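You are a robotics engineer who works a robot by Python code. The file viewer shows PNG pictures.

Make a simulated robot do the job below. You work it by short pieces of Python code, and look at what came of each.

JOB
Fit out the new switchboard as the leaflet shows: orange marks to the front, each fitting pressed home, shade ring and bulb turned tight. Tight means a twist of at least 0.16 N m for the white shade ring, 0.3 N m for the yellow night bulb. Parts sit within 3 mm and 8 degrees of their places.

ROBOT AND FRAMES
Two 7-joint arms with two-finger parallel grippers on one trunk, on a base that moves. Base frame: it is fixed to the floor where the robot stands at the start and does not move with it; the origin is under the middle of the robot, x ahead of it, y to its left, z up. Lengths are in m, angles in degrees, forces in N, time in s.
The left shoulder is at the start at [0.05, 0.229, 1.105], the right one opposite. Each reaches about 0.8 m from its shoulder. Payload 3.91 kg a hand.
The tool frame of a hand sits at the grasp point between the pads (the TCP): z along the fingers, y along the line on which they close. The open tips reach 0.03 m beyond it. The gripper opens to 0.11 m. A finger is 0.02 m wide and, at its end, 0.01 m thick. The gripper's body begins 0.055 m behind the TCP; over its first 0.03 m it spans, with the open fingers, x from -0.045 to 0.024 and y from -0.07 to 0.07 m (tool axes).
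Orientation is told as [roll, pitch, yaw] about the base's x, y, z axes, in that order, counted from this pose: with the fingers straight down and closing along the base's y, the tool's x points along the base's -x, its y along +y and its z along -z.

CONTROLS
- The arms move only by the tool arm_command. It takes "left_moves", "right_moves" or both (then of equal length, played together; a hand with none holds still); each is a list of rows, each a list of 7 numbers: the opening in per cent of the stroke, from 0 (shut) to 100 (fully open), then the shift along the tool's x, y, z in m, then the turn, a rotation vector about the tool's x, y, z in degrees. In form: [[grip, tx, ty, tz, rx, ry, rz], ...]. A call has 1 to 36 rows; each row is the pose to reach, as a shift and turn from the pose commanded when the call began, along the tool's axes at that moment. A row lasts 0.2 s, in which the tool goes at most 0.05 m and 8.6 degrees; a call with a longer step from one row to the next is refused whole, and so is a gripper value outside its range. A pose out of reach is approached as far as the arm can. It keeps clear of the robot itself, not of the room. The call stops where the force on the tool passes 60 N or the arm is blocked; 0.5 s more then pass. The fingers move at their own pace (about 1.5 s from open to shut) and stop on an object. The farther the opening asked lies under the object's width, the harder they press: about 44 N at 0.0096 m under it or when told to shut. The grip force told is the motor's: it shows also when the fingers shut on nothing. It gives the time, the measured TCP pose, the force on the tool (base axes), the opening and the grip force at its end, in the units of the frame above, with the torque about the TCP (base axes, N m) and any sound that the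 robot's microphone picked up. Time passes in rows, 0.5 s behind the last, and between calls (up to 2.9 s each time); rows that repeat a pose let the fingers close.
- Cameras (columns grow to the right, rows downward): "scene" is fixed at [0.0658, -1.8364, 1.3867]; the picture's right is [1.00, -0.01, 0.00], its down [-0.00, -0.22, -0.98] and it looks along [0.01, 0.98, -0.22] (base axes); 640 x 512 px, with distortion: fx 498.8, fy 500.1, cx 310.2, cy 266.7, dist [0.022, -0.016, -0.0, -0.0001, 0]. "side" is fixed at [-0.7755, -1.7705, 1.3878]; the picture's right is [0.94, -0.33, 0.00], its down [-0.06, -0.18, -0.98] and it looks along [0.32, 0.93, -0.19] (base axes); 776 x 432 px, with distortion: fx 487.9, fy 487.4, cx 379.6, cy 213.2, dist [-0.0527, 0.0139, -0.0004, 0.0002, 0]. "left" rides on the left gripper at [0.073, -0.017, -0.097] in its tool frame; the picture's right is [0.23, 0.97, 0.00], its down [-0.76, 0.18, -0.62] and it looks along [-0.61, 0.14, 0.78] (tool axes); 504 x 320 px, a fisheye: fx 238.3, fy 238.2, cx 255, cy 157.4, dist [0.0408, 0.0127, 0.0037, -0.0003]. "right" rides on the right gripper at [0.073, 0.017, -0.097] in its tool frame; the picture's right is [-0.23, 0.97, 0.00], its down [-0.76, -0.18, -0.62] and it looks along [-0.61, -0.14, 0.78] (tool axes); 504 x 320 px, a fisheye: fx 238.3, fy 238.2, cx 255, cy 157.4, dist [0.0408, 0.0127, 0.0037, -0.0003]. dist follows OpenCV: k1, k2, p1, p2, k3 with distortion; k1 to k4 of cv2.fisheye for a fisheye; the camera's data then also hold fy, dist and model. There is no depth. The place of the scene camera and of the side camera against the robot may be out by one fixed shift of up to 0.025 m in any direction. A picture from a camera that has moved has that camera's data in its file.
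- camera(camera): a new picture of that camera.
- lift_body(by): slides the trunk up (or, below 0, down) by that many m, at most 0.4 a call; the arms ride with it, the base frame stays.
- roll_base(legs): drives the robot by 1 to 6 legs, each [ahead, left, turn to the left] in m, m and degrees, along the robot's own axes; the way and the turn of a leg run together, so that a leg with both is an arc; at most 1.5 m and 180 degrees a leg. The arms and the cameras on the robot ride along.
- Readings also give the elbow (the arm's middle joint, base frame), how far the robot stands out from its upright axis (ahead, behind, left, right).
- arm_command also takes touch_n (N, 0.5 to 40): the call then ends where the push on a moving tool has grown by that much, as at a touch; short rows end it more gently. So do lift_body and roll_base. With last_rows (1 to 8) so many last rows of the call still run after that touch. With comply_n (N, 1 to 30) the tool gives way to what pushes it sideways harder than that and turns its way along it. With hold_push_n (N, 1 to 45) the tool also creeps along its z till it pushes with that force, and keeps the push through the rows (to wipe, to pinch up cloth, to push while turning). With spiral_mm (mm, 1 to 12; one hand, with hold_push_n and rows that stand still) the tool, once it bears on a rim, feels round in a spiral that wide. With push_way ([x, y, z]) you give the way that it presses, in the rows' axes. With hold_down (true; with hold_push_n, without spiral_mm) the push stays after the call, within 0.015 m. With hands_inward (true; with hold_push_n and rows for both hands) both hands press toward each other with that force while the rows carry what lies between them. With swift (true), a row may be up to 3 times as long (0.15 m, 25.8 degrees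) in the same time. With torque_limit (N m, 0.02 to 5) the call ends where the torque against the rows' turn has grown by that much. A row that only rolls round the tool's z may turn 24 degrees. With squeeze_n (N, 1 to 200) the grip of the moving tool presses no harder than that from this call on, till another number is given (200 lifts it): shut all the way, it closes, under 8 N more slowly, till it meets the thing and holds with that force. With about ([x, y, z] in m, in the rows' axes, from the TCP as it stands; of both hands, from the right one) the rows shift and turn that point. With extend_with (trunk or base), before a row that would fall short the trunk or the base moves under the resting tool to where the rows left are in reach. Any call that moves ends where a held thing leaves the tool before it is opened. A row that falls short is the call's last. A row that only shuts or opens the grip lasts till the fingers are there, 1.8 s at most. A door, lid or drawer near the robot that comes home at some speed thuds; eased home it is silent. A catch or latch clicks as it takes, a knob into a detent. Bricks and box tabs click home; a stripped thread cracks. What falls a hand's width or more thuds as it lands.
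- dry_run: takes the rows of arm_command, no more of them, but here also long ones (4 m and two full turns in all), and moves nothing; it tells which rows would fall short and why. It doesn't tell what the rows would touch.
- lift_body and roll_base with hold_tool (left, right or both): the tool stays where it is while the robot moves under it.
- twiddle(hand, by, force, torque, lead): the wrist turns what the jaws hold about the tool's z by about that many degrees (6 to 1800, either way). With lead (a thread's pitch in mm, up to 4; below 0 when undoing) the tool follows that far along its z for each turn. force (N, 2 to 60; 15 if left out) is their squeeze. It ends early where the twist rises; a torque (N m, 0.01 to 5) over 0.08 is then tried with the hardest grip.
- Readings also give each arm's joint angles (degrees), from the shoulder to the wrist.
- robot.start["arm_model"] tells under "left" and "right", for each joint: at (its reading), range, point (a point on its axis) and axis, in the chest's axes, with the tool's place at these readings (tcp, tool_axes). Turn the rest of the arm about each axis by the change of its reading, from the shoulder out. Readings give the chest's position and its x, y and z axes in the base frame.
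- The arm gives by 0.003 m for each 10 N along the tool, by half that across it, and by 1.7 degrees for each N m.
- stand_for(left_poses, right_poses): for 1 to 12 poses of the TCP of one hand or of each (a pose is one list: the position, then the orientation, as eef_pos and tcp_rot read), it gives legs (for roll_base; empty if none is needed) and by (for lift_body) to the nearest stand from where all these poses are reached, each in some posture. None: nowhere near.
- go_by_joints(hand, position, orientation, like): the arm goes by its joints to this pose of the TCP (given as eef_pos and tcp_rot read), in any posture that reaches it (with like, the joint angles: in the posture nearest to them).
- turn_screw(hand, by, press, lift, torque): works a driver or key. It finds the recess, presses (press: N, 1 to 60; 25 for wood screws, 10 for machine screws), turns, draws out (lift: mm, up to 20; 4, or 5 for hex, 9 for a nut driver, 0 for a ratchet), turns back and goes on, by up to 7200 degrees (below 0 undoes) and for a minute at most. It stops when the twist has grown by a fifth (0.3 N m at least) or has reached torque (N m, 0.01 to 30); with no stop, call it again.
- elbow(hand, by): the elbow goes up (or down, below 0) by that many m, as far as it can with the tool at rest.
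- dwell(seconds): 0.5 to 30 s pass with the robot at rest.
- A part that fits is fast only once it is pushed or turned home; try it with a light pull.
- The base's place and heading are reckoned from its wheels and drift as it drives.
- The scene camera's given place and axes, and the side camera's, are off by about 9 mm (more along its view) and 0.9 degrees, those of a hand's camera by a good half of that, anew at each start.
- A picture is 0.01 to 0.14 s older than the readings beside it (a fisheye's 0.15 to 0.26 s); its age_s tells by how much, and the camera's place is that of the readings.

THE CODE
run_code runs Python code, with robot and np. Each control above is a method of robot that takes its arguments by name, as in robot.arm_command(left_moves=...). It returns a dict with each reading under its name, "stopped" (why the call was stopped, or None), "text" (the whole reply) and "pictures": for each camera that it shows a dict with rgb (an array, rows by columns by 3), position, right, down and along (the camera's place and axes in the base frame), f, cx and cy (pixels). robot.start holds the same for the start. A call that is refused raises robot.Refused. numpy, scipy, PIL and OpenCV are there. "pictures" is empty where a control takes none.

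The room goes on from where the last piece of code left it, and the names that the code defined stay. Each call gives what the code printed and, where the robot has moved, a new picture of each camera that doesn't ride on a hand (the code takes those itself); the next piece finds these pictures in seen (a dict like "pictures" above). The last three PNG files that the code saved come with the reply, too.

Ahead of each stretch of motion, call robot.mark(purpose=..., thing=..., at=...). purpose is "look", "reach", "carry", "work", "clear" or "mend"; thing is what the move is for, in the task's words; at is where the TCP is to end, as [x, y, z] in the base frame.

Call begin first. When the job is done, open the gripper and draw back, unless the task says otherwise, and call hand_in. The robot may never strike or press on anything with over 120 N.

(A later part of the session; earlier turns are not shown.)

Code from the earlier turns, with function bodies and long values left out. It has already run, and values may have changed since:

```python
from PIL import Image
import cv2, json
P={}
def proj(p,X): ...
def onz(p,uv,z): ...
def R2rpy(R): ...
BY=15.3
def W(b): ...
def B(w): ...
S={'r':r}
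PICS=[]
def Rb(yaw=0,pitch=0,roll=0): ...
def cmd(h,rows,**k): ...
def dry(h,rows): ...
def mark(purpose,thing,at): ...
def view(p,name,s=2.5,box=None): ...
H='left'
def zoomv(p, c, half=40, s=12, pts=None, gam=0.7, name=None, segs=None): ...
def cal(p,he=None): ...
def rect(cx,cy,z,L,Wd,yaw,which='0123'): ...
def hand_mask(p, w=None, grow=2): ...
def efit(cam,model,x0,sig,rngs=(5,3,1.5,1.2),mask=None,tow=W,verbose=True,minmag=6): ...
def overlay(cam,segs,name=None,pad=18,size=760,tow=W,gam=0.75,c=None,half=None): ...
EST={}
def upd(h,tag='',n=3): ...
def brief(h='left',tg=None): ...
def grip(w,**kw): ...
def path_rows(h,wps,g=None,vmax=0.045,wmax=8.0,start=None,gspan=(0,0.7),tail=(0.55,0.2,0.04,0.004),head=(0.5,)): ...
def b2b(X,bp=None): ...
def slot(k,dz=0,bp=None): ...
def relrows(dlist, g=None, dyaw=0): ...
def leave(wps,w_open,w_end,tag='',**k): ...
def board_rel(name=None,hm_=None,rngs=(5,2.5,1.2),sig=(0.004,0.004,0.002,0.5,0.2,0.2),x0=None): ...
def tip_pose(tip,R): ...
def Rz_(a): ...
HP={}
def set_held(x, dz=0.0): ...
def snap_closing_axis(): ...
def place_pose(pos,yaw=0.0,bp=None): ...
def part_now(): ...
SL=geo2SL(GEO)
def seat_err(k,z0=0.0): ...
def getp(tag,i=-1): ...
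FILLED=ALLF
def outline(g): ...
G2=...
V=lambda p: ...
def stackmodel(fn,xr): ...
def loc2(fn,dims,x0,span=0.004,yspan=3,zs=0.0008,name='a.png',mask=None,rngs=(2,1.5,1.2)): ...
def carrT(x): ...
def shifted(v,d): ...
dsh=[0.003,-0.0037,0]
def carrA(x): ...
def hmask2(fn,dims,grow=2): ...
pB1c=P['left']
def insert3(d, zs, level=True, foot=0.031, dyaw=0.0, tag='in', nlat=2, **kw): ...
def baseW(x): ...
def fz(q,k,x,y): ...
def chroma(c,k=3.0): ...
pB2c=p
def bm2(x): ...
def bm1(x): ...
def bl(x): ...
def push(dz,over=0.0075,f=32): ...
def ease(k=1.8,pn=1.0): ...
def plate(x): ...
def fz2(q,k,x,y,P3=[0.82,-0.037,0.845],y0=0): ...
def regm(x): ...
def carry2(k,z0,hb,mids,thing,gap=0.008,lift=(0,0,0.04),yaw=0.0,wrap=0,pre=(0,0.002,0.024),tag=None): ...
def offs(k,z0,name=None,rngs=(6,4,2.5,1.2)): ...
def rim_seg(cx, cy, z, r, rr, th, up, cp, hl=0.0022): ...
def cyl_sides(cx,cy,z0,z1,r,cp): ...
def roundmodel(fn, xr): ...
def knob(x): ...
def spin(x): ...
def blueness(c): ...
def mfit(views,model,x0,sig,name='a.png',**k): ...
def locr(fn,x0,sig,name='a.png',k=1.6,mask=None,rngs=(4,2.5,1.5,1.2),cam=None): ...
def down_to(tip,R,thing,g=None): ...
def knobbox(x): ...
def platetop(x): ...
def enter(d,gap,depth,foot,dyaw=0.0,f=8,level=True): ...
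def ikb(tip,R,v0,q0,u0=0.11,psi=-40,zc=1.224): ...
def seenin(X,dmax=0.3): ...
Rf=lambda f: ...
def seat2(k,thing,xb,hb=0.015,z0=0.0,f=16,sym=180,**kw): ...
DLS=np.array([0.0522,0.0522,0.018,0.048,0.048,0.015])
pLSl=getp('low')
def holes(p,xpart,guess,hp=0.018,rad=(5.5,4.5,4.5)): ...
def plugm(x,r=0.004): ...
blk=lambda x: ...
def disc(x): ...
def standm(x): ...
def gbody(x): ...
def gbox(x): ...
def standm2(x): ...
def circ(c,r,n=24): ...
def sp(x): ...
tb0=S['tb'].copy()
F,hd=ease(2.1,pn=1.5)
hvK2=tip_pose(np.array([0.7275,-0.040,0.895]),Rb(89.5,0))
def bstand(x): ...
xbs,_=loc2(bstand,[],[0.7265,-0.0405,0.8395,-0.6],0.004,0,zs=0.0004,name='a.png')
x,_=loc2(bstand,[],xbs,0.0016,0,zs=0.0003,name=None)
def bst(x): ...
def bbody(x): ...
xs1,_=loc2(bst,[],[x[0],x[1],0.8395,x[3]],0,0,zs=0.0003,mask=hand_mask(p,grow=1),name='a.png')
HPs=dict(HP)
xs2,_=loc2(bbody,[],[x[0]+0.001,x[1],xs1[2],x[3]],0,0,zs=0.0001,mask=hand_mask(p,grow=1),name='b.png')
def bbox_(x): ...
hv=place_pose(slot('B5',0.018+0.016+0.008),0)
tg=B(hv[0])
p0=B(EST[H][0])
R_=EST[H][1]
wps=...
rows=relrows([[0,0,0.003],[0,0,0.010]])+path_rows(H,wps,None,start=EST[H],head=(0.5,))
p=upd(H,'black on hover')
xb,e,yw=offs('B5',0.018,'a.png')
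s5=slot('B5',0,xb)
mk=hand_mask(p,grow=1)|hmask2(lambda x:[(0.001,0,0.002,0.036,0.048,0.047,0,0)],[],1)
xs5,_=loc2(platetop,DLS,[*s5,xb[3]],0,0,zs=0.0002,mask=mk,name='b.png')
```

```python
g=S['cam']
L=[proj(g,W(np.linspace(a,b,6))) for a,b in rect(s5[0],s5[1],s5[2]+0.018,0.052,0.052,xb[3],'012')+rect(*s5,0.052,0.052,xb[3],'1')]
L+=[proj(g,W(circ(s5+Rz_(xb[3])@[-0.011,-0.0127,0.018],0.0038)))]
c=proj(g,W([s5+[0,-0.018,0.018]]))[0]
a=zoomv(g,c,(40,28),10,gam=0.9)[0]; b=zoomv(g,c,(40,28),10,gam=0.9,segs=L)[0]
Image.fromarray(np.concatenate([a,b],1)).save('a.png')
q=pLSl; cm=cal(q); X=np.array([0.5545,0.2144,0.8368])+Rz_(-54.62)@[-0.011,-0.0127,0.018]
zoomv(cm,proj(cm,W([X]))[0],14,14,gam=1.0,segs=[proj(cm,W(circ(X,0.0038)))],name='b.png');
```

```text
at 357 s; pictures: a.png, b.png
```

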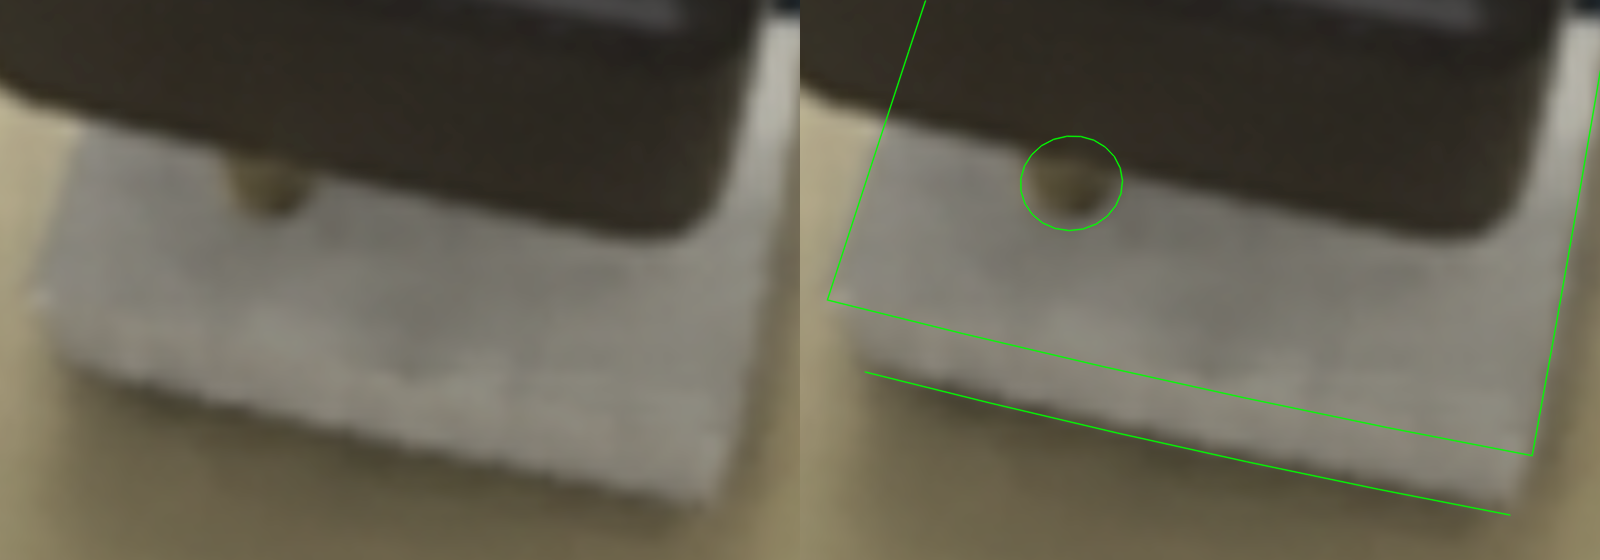

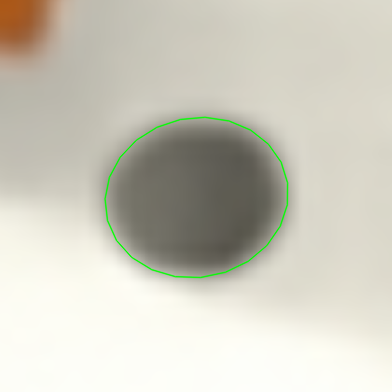

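```python
mark('work','black plug',place_pose(slot('B5',0.018,xb),0,xb)[0]); z0_=B(EST[H][0])[2]; ez0=e[2]
if enter([0.0028,0.0007],0.010,0.0235,0.015,dyaw=0.25):
    left_=ez0/1000-(z0_-B(EST[H][0])[2])-0.0005; print('left',left_)
    push(left_,over=0.0072)
xb,e=seat_err('B5',0.018); view(P['left'],'a.png',2.5)
```

```text
t=358.4 uvz [ 0.5943 -0.5774  0.9271] rpy [-0.1 -0.3 89.8] F [-0.5  0.5 -0.3] T [ 0.02  0.   -0.01] w 0.047 g 43.7 q [68, 18, -72, 69, -114, 92, -3] zc 1.2234 
   >> left joints allow a turn about the tool's z of: [170.0, -190.0]
left 0.001957490211299925
t=359.7 uvz [ 0.5941 -0.5777  0.926 ] rpy [ 0.  -0.2 89.7] F [-3.8  1.5 12.6] T [0.12 0.17 0.03] w 0.047 g 43.5 q [67, 18, -72, 68, -114, 92, -3] zc 1.2234 
   >> left joints allow a turn about the tool's z of: [170.0, -190.0]
   >> heard: snap
mean F [-2.7  1.2 12.2]
fit [ 0.4914 -0.3407  0.866  -0.3531 -0.097  -0.0361] n 135 rms 0.16 per edge 
TCP in board frame (mm) [ 104.23 -236.48   59.54]
part - seat (mm) [ 0.41 -0.44 -0.46]
at 360 s; pictures: scene, side, a.png
```

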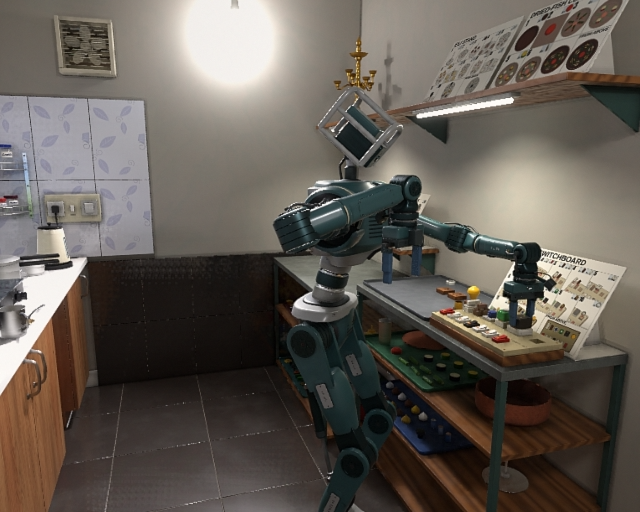

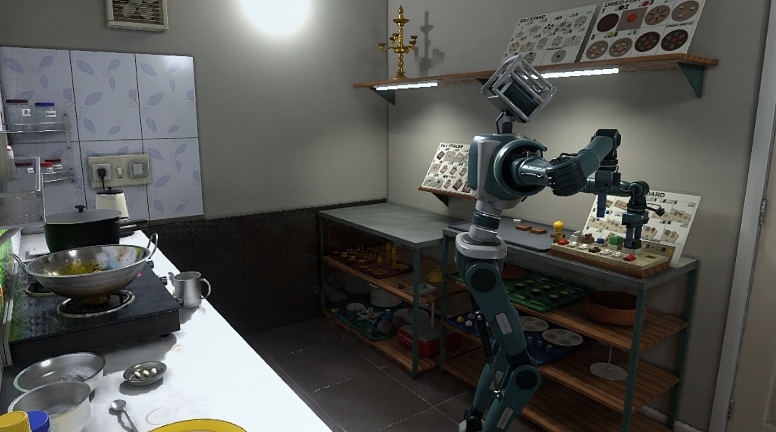

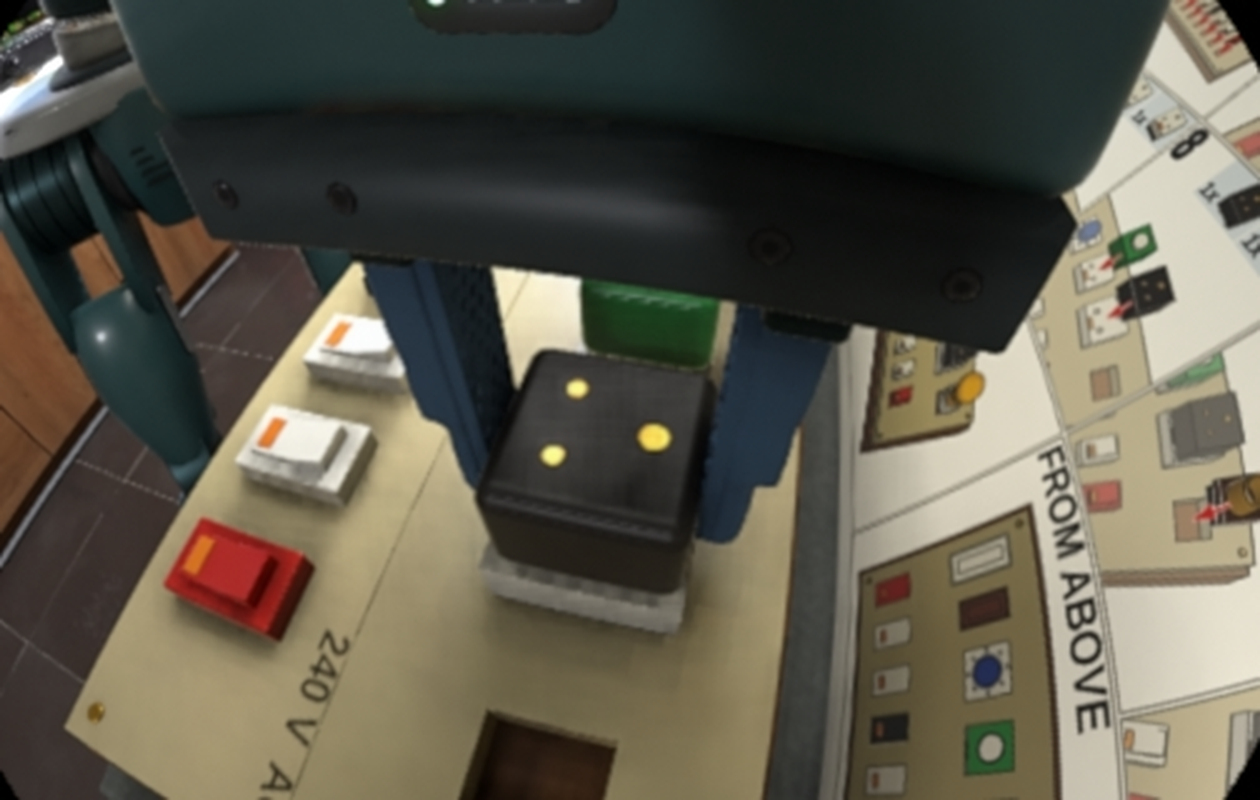

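```python
mark('work','black plug',EST[H][0]); tb0=S['tb'].copy()
F,hd=ease(1.6,pn=1.5); xb,e=seat_err('B5',0.018); print(hd,(S['tb']-tb0)*1000)
FILLED['B5']=(0.052,0.052,0.052)
L_=seenin(np.array([0.597,-0.252,0.85]),0.24); print(len(L_)); [print('  ',o) for o in L_[::3]]
pRe=getp('regrip low',0)
ims=[zoomv(q,proj(cal(q),W([[0.597,-0.252,0.85]]))[0],45,6,gam=0.6)[0] for q in (pB1c,pRe,pB2c)]
Image.fromarray(np.concatenate(ims,1)).save('a.png')
```

```text
t=361.0 uvz [ 0.5941 -0.5778  0.9261] rpy [ 0.  -0.3 89.8] F [ 0.1 -0.7 -4.7] T [-0.12  0.03 -0.01] w 0.047 g 44.0 q [67, 18, -72, 69, -114, 92, -3] zc 1.2239 
   >> left joints allow a turn about the tool's z of: [170.0, -190.0]
mean F [-0.5 -0.3 -4.8]
fit [ 0.4914 -0.3407  0.8662 -0.3604 -0.0703 -0.0118] n 135 rms 0.15 per edge 
TCP in board frame (mm) [ 104.17 -236.54   59.54]
part - seat (mm) [ 0.38 -0.46 -0.46]
 [-0.0574 -0.058  -0.0026]
23
   (72, 'black hover', [30.0, 17.0], 0.223, [0.72, -0.14, 0.99])
   (98, 'pull', [366.0, 137.0], 0.202, [0.52, -0.36, 1.0])
   (110, 'B1 hover', [359.0, 106.0], 0.227, [0.51, -0.36, 1.03])
   (113, 'in', [362.0, 106.0], 0.23, [0.5, -0.37, 1.03])
   (116, 'B1 hover2b', [354.0, 108.0], 0.23, [0.5, -0.36, 1.03])
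   (119, 'pull', [364.0, 116.0], 0.218, [0.51, -0.37, 1.01])
   (122, 'in', [364.0, 116.0], 0.217, [0.51, -0.36, 1.01])
   (125, 'in', [369.0, 138.0], 0.203, [0.52, -0.36, 1.0])
at 361 s; pictures: scene, side, a.png
```

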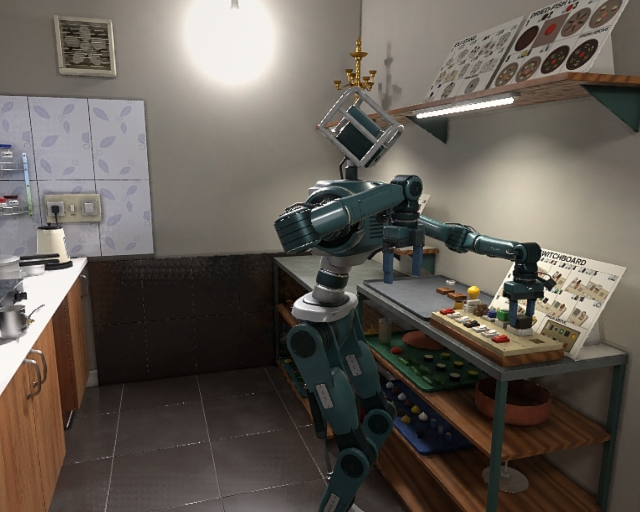

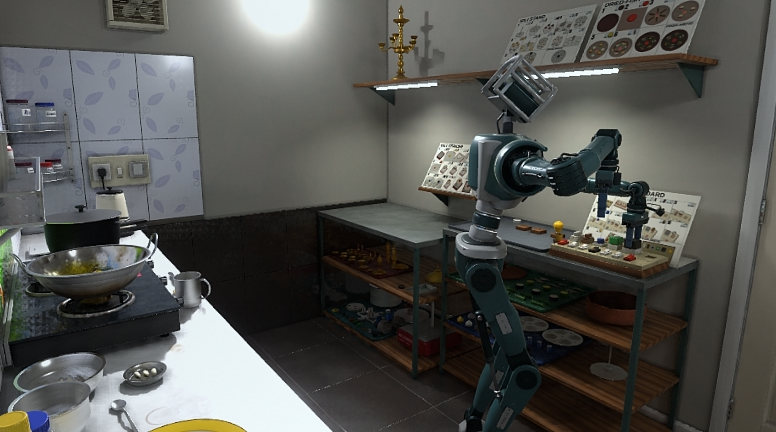

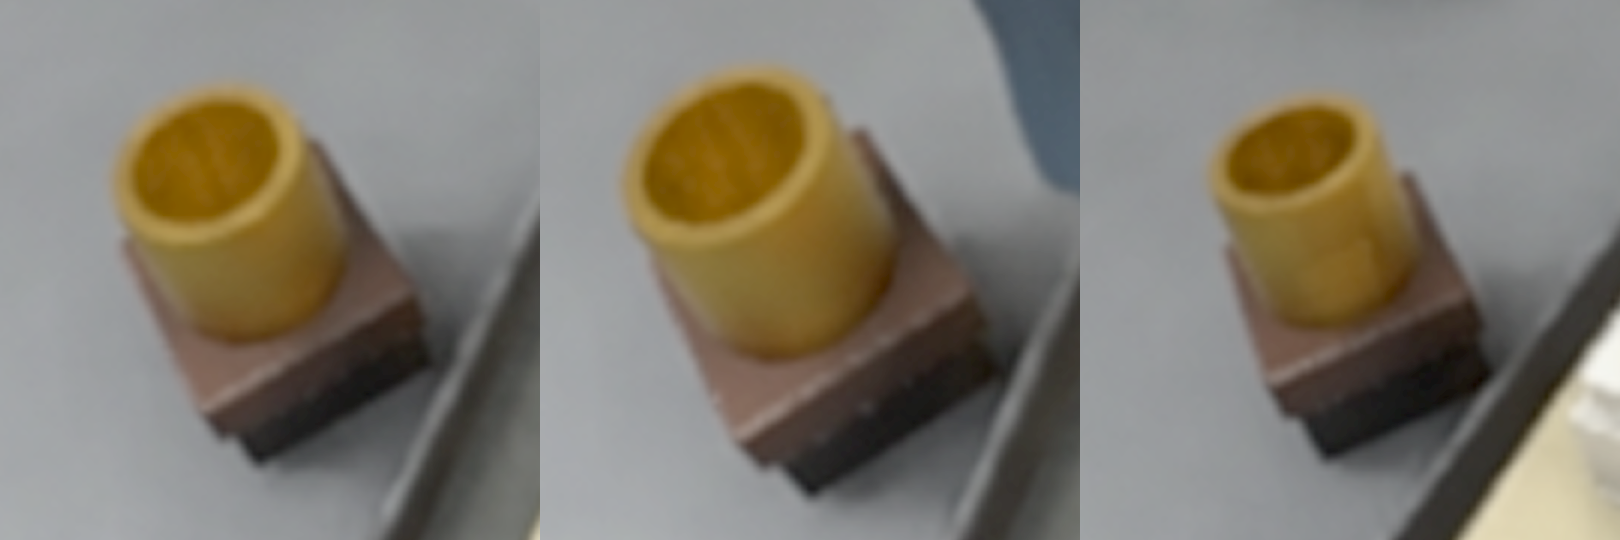

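```python
def hbox(x):
    cx,cy,z,yaw,L,hp,l,ro_,ri,ht=x
    return [(cx,cy,z,z+hp,L,L,yaw,0.0,'a'),(cx,cy,z-0.015,z,l,l,yaw,0,'st'),(cx,cy,z+hp,z+hp+ht+0.001,2*ro_,2*ro_,yaw,0,'x'),(cx,cy,z+hp,z+hp+ht+0.001,2*ro_,2*ro_,yaw+45,0,'x')]
def htube(x):
    cx,cy,z,yaw,L,hp,l,ro_,ri,ht=x
    return [('rim',cx,cy,z+hp+ht,ro_,0.0008,1,'s'),('rim',cx,cy,z+hp+ht,ri,0.0,1,'a'),('rim',cx,cy,z+hp,ro_,0.0,-1,'n'),('side',cx,cy,z+hp+0.001,z+hp+ht-0.001,ro_)]
def both(fb,fr,xr):
    a=stackmodel(fb,xr); b=roundmodel(fr,xr); return lambda x,cp:a(x,cp)+b(x,cp)
def fz3(q,k,x,y):
    c=proj(cal(q),W([[0.597,-0.252,0.85]]))[0]; return (c[0]+45-(x-540*k)/6,c[1]+45-y/6)
cs=[B(onz(cal(pRe),[fz3(pRe,1,*a)],0.847)[0]) for a in [(737,440),(975,292),(862,128)]]
d=cs[2]-cs[1]; print(cs,np.degrees(np.arctan2(d[1],d[0])),np.linalg.norm(cs[1]-cs[0])); cen=(cs[0]+cs[2])/2
x0=np.array([cen[0],cen[1],0.8378,np.degrees(np.arctan2(d[1],d[0])),0.038,0.009,0.034,0.014,0.011,0.028])
vs=[V(pB1c),V(pRe),V(pB2c),shifted(V(PICS[72]),dsh)]
x=mfit(vs,both(hbox,htube,x0),x0,[.003,.003,.0005,3,.001,.002,.0005,.001,.001,.003],rngs=(4,3,2,1.5,1.2),psig=0.001); xh=x.copy()
```

```text
[array([ 0.572 , -0.2524,  0.847 ]), array([ 0.6013, -0.2751,  0.847 ]), array([ 0.6233, -0.2452,  0.847 ])] 53.56784043719746 0.03704908028896118
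fit [ 0.598  -0.2487  0.8382 53.3671  0.038   0.0091  0.034   0.0147  0.0112  0.0264] [(248, 0.2), (252, 0.21), (225, 0.3), (91, 0.57)] [ 0.6  0.7 -0.3 -0.5 -0.2  0.5  0.1  0.5  0.6 -0.1 -1.9  0.8]
at 361 s; pictures: a.png
```

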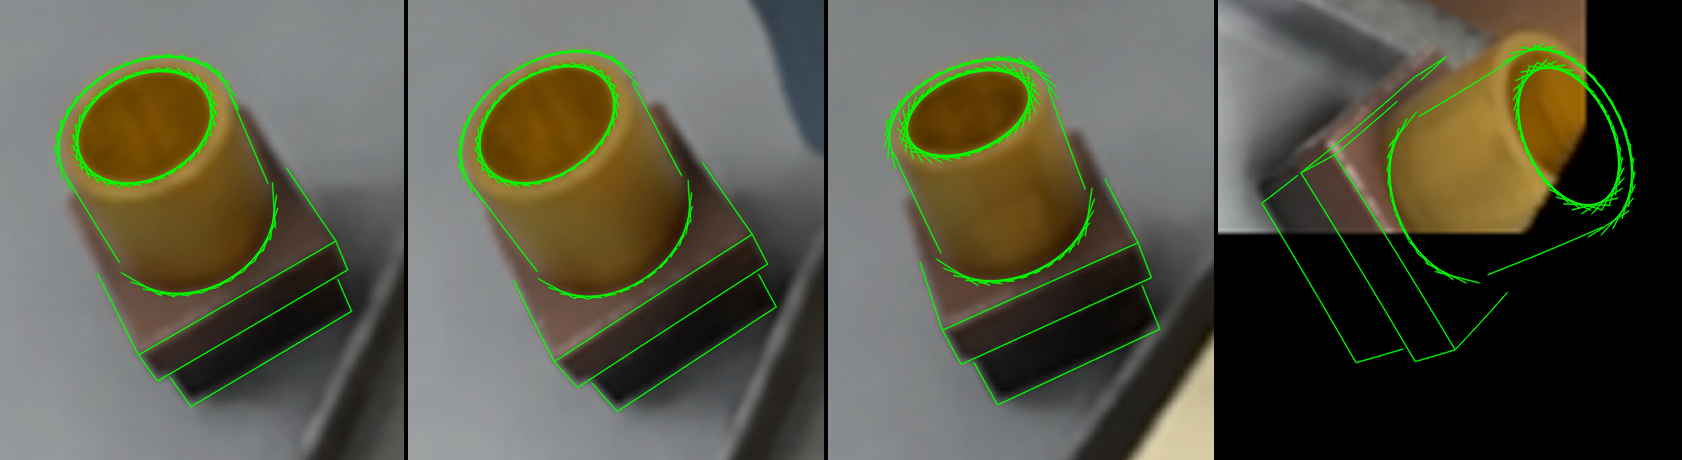

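```python
print(ikb([0.594,-0.651,0.87],Rb(90,0),-0.2994,np.array(S['r']['left_joint angles']),u0=0.1088),ikb([0.594,-0.651,0.98],Rb(90,0),-0.2994,np.array(S['r']['left_joint angles']),u0=0.1088))
p0=B(EST[H][0]); hvH=tip_pose(np.array([0.597,-0.247,0.892]),Rb(53.4,0))
wps=[(W(p0+[0,0,0.045]),EST[H][1]),(W([0.597,-0.50,0.99]),Rb(82,0)),(W([0.60,-0.33,0.98]),Rb(60,0)),(W([0.598,-0.257,0.95]),Rb(53.4,0)),hvH]
mark('reach','lamp holder',hvH[0])
p=leave(wps,0.056,0.050,tag='holder hover'); pHh=p; view(p,'b.png',2.5)
DH=xh[4:].copy()
def locb(fb,fr,dims,x0,zs=0.0005,name='a.png',mask=None,rngs=(4,2.5,1.5,1.2),sx=0.003):
    cam=S['cam']; mk=S['mask'] if mask is None else mask; cp=B(cam['position']); x0=np.array(x0[:4],float); mm=both(fb,fr,np.r_[x0,dims])
    x=efit(cam,lambda x:mm(np.r_[x,dims],cp),x0,[sx,sx,zs,2],mask=mk,rngs=rngs)
    if name: overlay(cam,mm(np.r_[x,dims],cp),name,pad=14,size=600)
    return x
xh2=locb(hbox,htube,DH,xh)
```

```text
([71, -2, -73, 35, -115, 84, -15], np.float64(0.0)) ([80, 2, -70, 45, -111, 96, -10], np.float64(0.0))
t=364.6 uvz [ 0.5975 -0.247   0.9278] rpy [ 0.1 -0.1 53.2] F [ 0.5 -0.7 -0.1] T [ 0.02 -0.01 -0.01] w 0.0505 g 0.0 q [50, 81, -69, 122, -105, 78, -46] zc 1.224 ('err', [0.5, 0.0, 3.5])
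   >> left joints allow a turn about the tool's z of: [120.0, -210.0]
fit [ 0.5958 -0.2474  0.8385 51.4578] n 143 rms 0.34 per edge
at 365 s; pictures: scene, side, b.png, a.png
```

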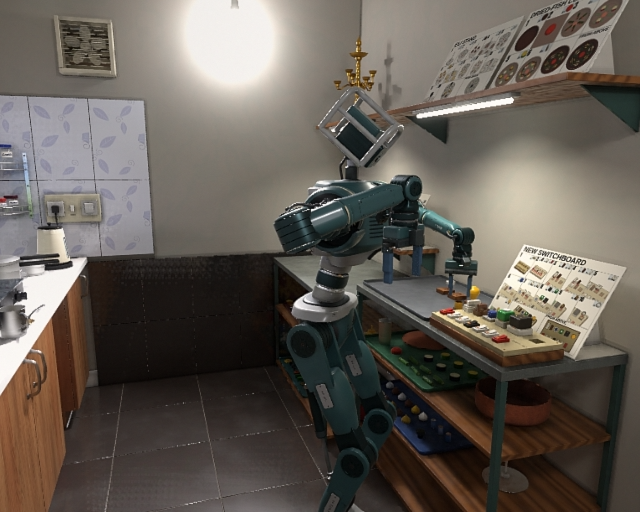

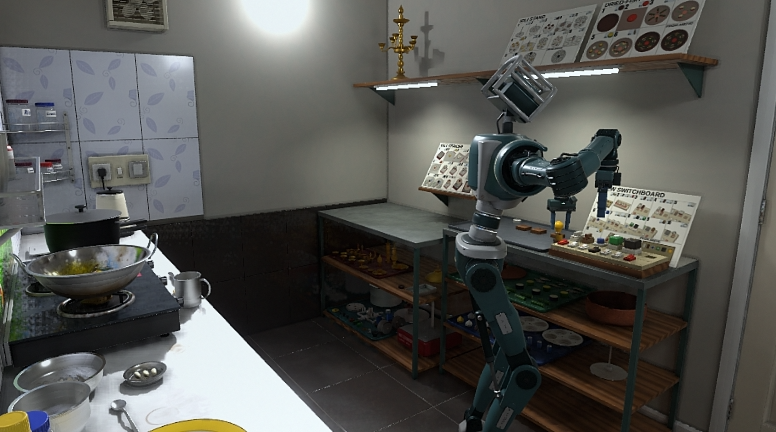

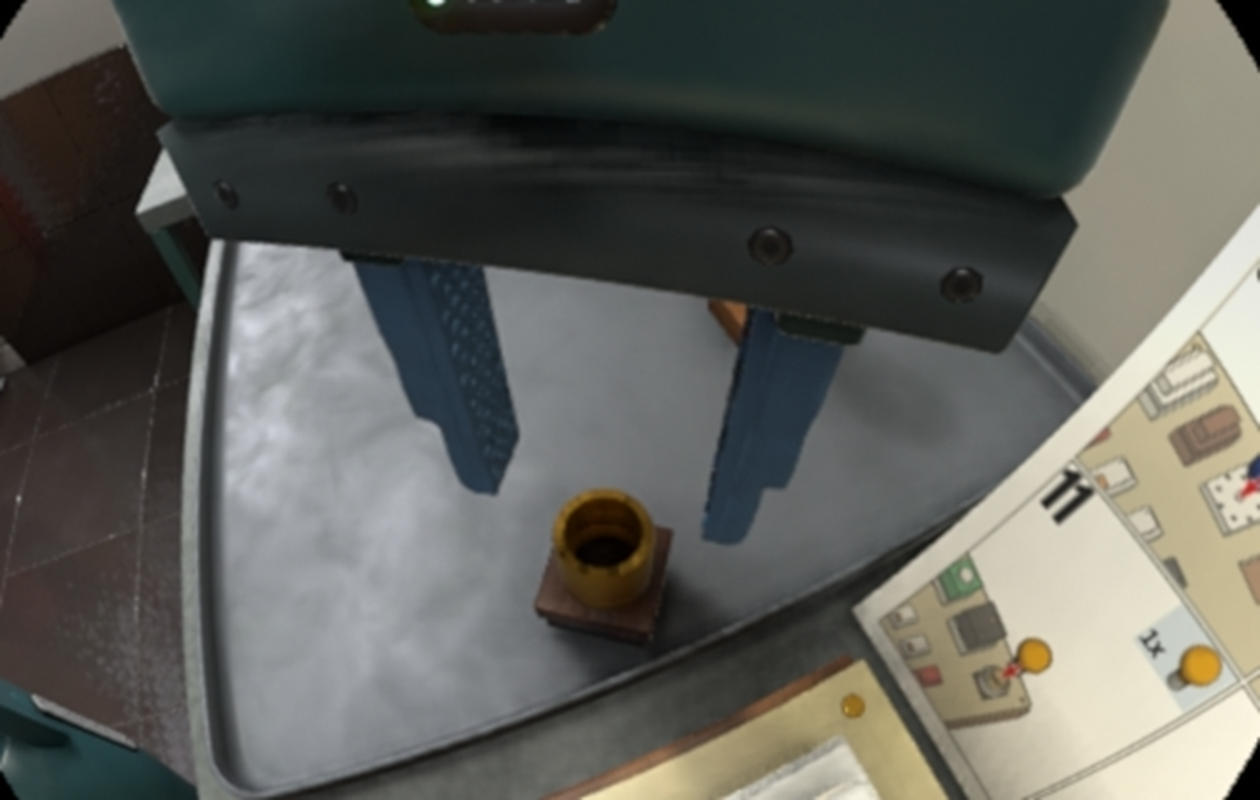

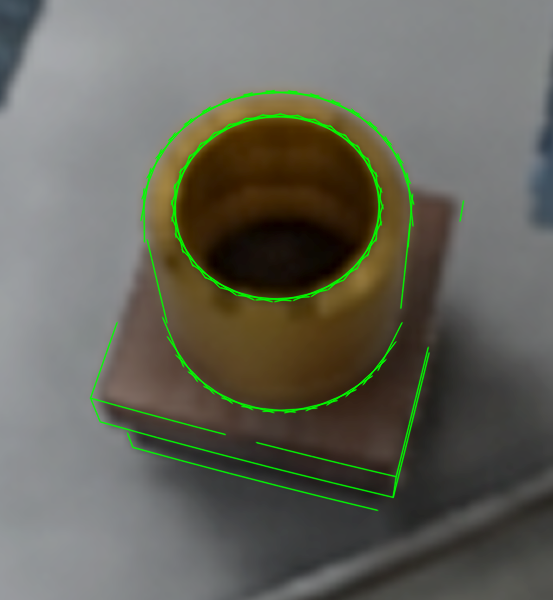

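```python
p=down_to([xh2[0],xh2[1],0.8383+0.0036],Rb(53.2,0),'lamp holder'); pHl=p
x=locb(hbox,htube,DH,[xh2[0],xh2[1],0.8383,53.2],rngs=(2.5,1.5,1.2)); set_held(x)
assert abs(HP['p'][1])<0.003
p=grip(0.0); pHg=p
x=locb(hbox,htube,DH,[x[0],x[1],x[2],R2rpy(EST[H][1])[2]-BY],rngs=(2.5,1.5,1.2),mask=hand_mask(p,grow=1),name='b.png'); set_held(x); xhg=x
```

```text
t=366.0 uvz [ 0.5963 -0.2472  0.8748] rpy [ 0.1 -0.1 53.3] F [-0.7 -0.   0.7] T [-0.03  0.01  0.  ] w 0.0505 g 0.1 q [45, 78, -72, 118, -111, 71, -45] zc 1.2239 ('err', [0.5, 0.3, 0.6])
   >> left joints allow a turn about the tool's z of: [120.0, -220.0]
fit [ 0.5968 -0.2472  0.8394 52.8363] n 156 rms 0.38 per edge 
in tool (mm) [-0.2  -0.48 35.49] axes [[-1.0, -0.009, -0.002], [-0.009, 1.0, 0.002], [0.002, 0.002, -1.0]]
t=366.8 uvz [ 0.5965 -0.2469  0.8748] rpy [ 0.1 -0.1 53.3] F [ 0.1 -0.1  0. ] T [-0.01 -0.02 -0.01] w 0.0365 g 44.1 q [45, 78, -72, 118, -111, 71, -45] zc 1.2239 
   >> left joints allow a turn about the tool's z of: [120.0, -220.0]
fit [ 0.5964 -0.2466  0.8393 52.1674] n 120 rms 0.31 per edge 
in tool (mm) [-0.16  0.23 35.41] axes [[-1.0, -0.021, -0.002], [-0.021, 1.0, 0.001], [0.002, 0.002, -1.0]]
at 367 s; pictures: scene, side, a.png, b.png
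```

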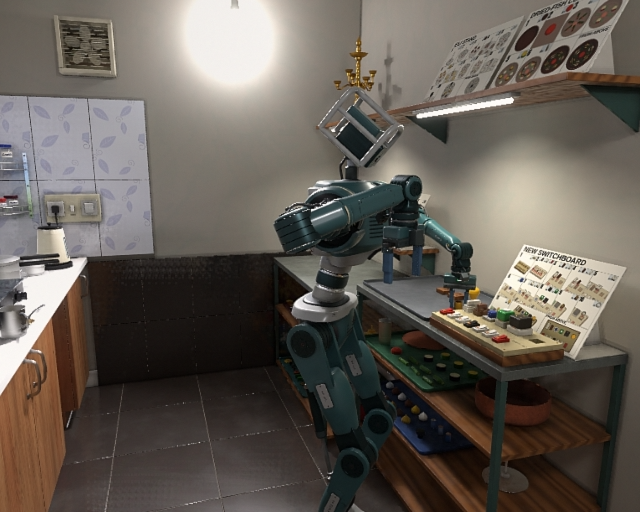

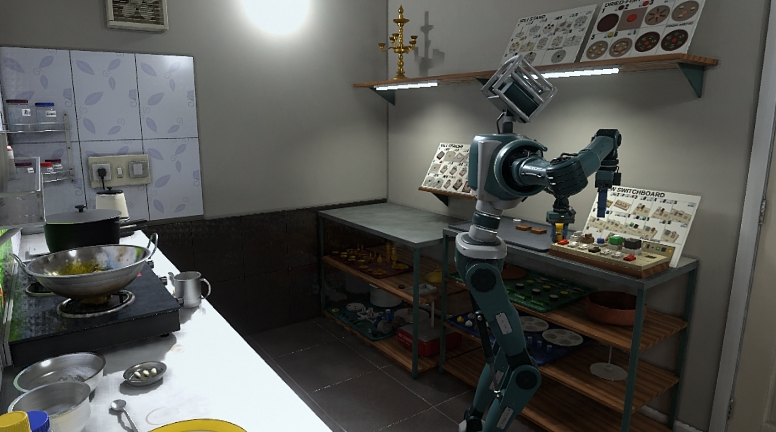

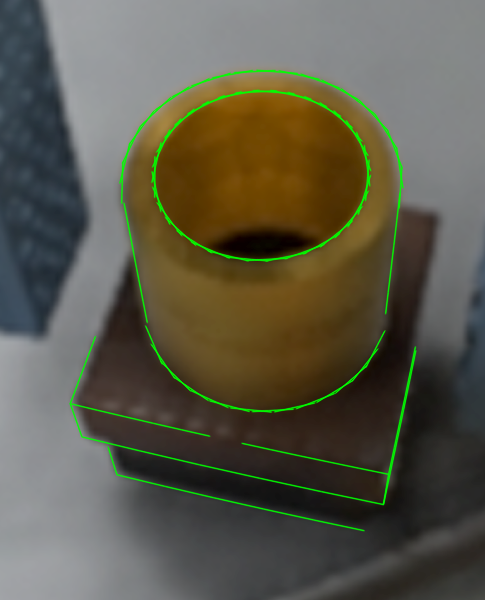

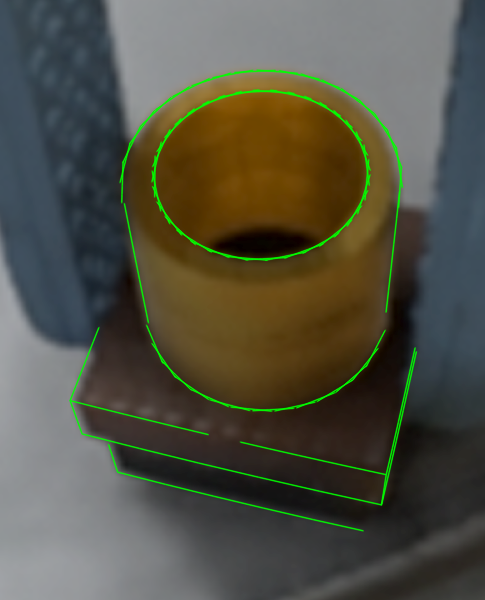

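```python
set_held([xhg[0],xhg[1],xhg[2]-0.0005,R2rpy(EST[H][1])[2]-BY]); snap_closing_axis(); HP['p'][0]+=0.0001; HP['p'][1]=0.00025
def hmk(x): return [(0,0,0,0.009,0.038,0.038,0,0),(0,0,-0.015,0,0.034,0.034,0,0),(0,0,0,0.036,0.03,0.03,0,0)]
HM=hmask2(hmk,[],3); BRD=np.r_[0.4913,-0.3404,0.866,-0.37,0,0]
p=carry2('B6',0.0,0.015,[(0.597,-0.29,0.985,0.2),(0.595,-0.45,0.995,0.6),(0.593,-0.615,0.993,1.0)],'lamp holder',lift=(0,0,0.07),pre=(0,0.002,0.03),gap=0.008,yaw=90)
pB6h=p; xb,e,yw=offs('B6',0,'a.png')
pp,Rm=part_now(); x=locb(hbox,htube,DH,[*pp,yw],zs=0.0003,rngs=(2,1.5,1.2),mask=hand_mask(p,grow=1),name='b.png'); print('held shift',((x[:3]-pp)*1000).round(2),x[3]-yw)
```

```text
in tool (mm) [-0.16  0.23 35.91] axes [[-1.0, -0.0, -0.002], [-0.0, 1.0, 0.001], [0.002, 0.001, -1.0]]
t=370.1 uvz [ 0.5916 -0.6502  0.9239] rpy [-0.2  0.  89.4] F [-0.6  0.1 -0.8] T [ 0.02 -0.04 -0.02] w 0.0365 g 43.6 q [73, 1, -74, 42, -113, 88, -11] zc 1.2212 ('err', [-0.9, 0.8, -1.0])
   >> left joints allow a turn about the tool's z of: [160.0, -190.0]
fit [ 0.4971 -0.3397  0.8676 -1.2809  0.4289  0.1038] n 110 rms 0.57 per edge 
TCP in board frame (mm) [ 101.36 -307.85   58.76]
part - seat [-1.56  1.62 22.87] yaw 89.45 tilt [-0.18  0.16]
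fit [ 0.5914 -0.6504  0.8889 90.0372] n 135 rms 0.38 per edge 
held shift [-0.05 -0.26  0.92] 0.589908408771521
at 370 s; pictures: scene, side, a.png, b.png
```

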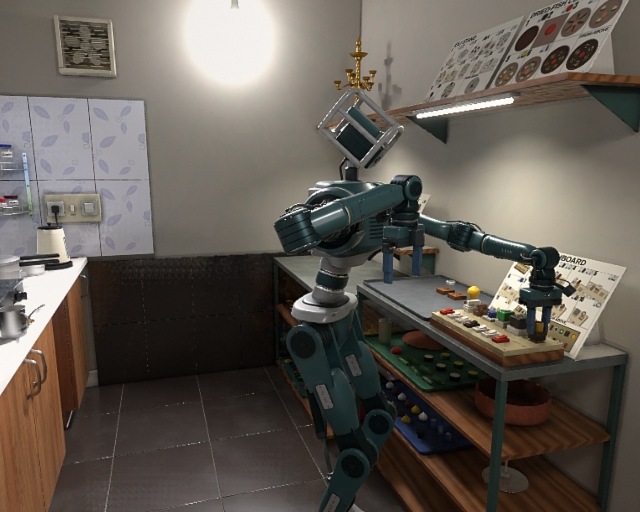

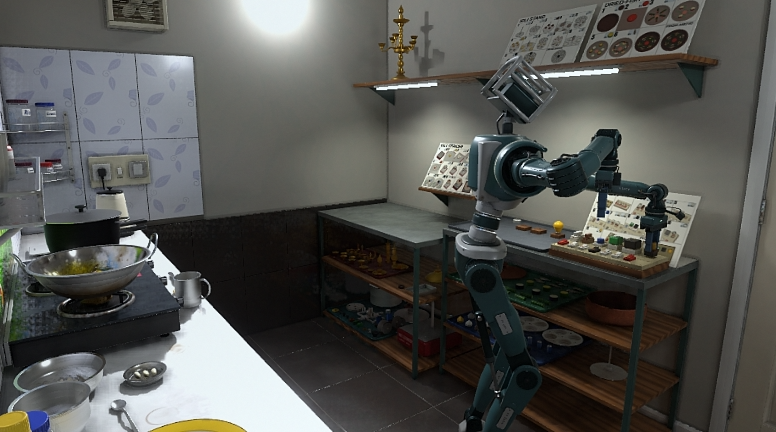

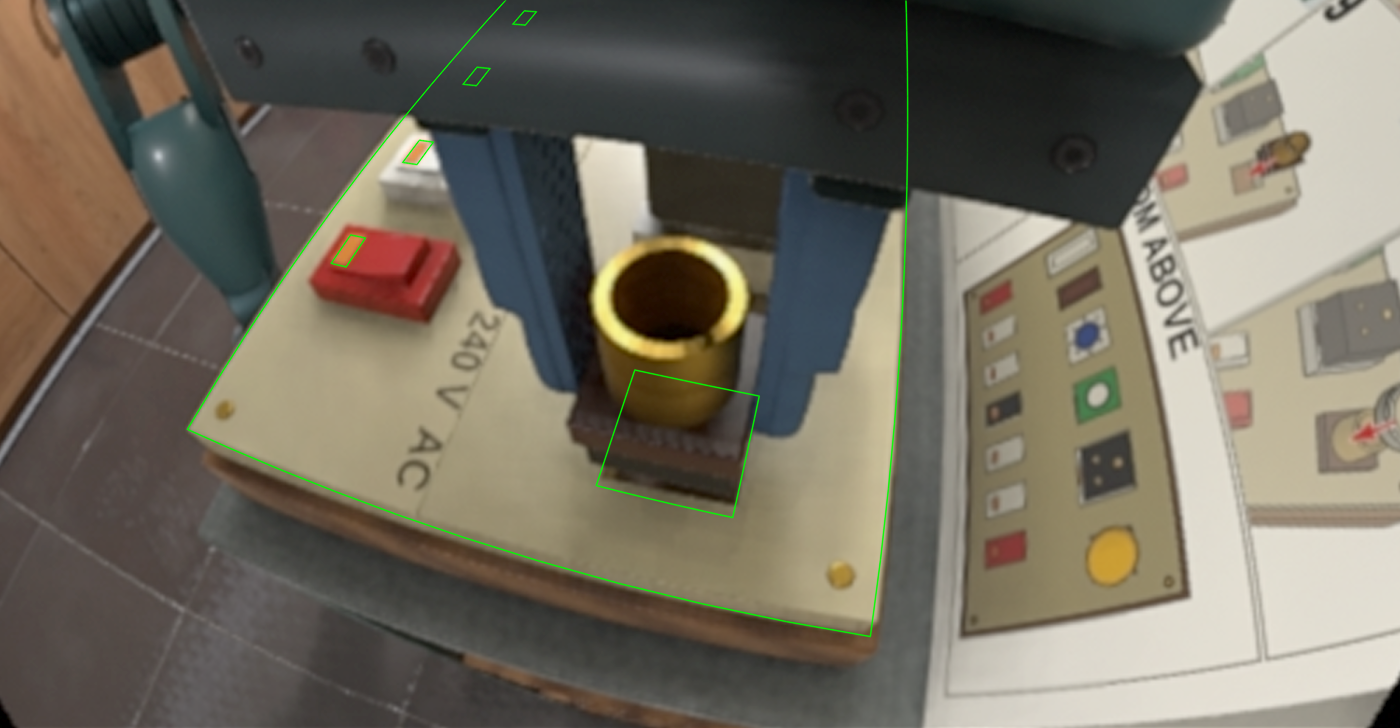

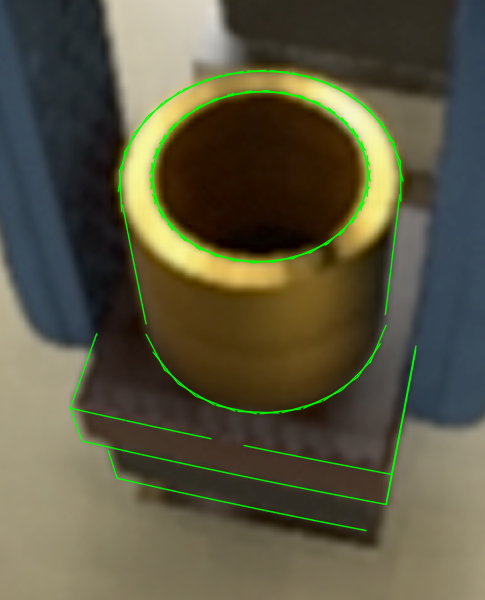

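```python
def endmask(cam,bp):
    ol=np.array([a for a,_ in outline(G2)]); vmin=ol[:,1].min(); umin,umax=ol[:,0].min(),ol[:,0].max()
    pts=[[u,vmin+dv,z] for u in np.linspace(umin-0.004,umax+0.004,12) for dv in(0.004,-0.006) for z in(0,-0.012)]
    q=proj(cam,W(b2b(pts,bp))); m=np.zeros((320,504),np.uint8)
    for i in range(0,len(q)-4,4): cv2.fillConvexPoly(m,cv2.convexHull(q[i:i+8].round().astype(np.int32)),1)
    return m>0
HM0=hmask2(hmk,[],1)
xb=board_rel('a.png',HM0|endmask(S['cam'],BRD),rngs=(4,2.5,1.5,1.2)); pp,Rm=part_now(); e=(pp-slot('B6',0,xb))*1000; print(e)
g=S['cam']; s6=slot('B6',0,xb)
segs=rect(*s6,SL['B6'][2],SL['B6'][3],xb[3])+rect(pp[0],pp[1],pp[2]-0.015,0.034,0.034,yw,'2')+rect(*pp,0.038,0.038,yw,'2')
L=[proj(g,W(np.linspace(a,b,6))) for a,b in segs]; c=proj(g,W([s6+[0,-0.015,0.008]]))[0]
a=zoomv(g,c,(36,26),11,gam=0.6)[0]; b=zoomv(g,c,(36,26),11,gam=0.6,segs=L)[0]
Image.fromarray(np.concatenate([a,b],1)).save('b.png')
```

```text
fit [ 0.4922 -0.339   0.8657 -0.3624  0.0389 -0.1089] n 77 rms 0.14 per edge 
TCP in board frame (mm) [ 101.53 -310.59   58.22]
[-1.6505 -0.7494 22.3136]
at 370 s; pictures: a.png, b.png
```

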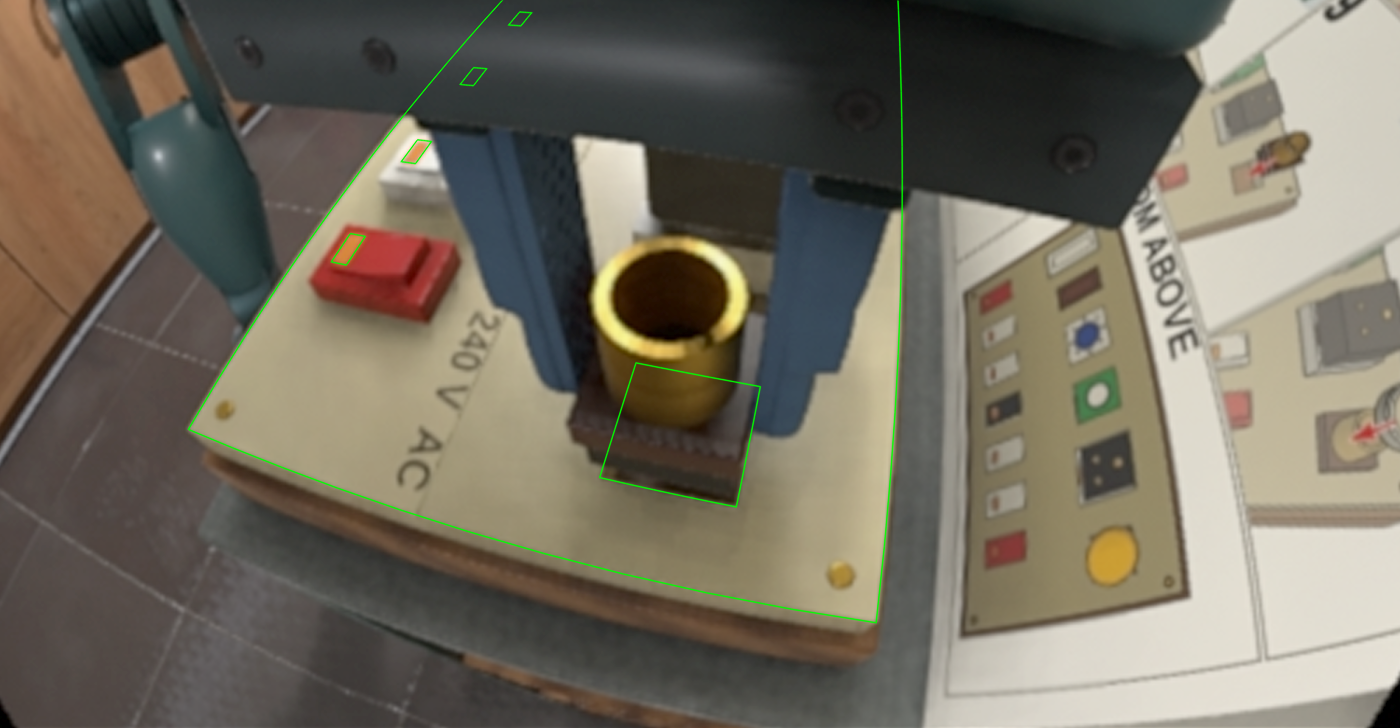

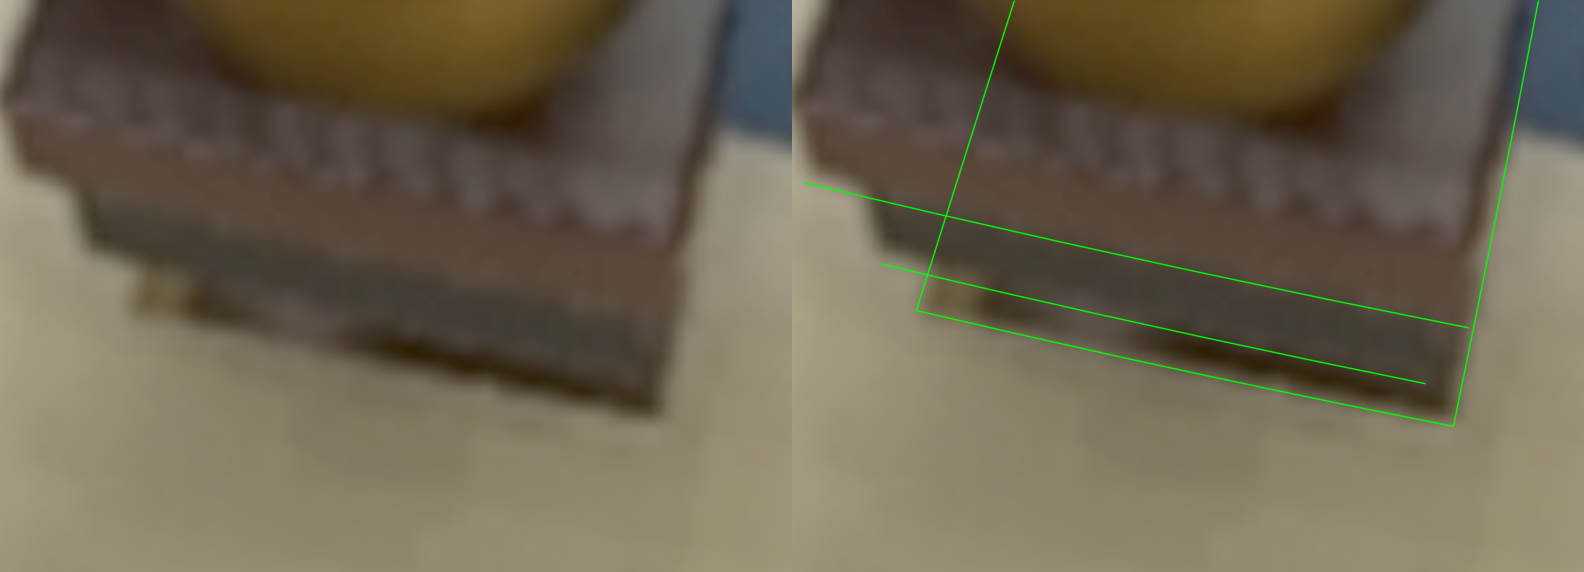

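```python
_outline=outline
def outline(g):
    vmin=min(g[7],g[8]); return [s for s in _outline(g) if not(abs(s[0][1]-vmin)<1e-9 and abs(s[1][1]-vmin)<1e-9)]
BRD=np.r_[xb[:4],0,0]; HP['p'][2]-=0.0005
ok,xb,e=seat2('B6','lamp holder',xb,sym=90,adj=(0,-0.0001)); view(P['left'],'a.png',2); pS6=P['left']
```

```text
to go (mm) [  1.65   0.65 -22.81] dyaw 0.19 gap 7.8 tilt [-0.18  0.16]
t=372.6 uvz [ 0.5929 -0.6506  0.9032] rpy [ 0.1  0.1 89.4] F [-2.5  1.6  3.4] T [-0.    0.06  0.06] w 0.0365 g 43.8 q [71, 0, -74, 38, -114, 85, -13] zc 1.2203 
   >> left joints allow a turn about the tool's z of: [160.0, -190.0]
   >> heard: snap
   >> stopped in row 9 (left hand): the force on the tool changed by as much as was asked; the commanded pose now lies on the row's line, as far along as the tool got
fit [ 0.4914 -0.3389  0.8669 -0.3621 -0.0566 -0.1336] n 58 rms 0.11 per edge 
TCP in board frame (mm) [ 103.52 -311.06   35.74]
part - seat (mm) [ 0.18 -1.21  0.33]
t=373.5 uvz [ 0.5928 -0.6506  0.9032] rpy [ 0.1  0.1 89.4] F [-2.8  0.  -0.8] T [-0.03  0.03  0.04] w 0.0365 g 44.1 q [71, 0, -75, 39, -114, 85, -13] zc 1.2204 
   >> left joints allow a turn about the tool's z of: [160.0, -190.0]
fit [ 0.4914 -0.3389  0.8669 -0.3585 -0.0549 -0.1302] n 58 rms 0.12 per edge 
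TCP in board frame (mm) [ 103.51 -311.08   35.77]
part - seat (mm) [ 0.18 -1.23  0.37]
HOLDS -1.25
at 374 s; pictures: scene, side, a.png
```

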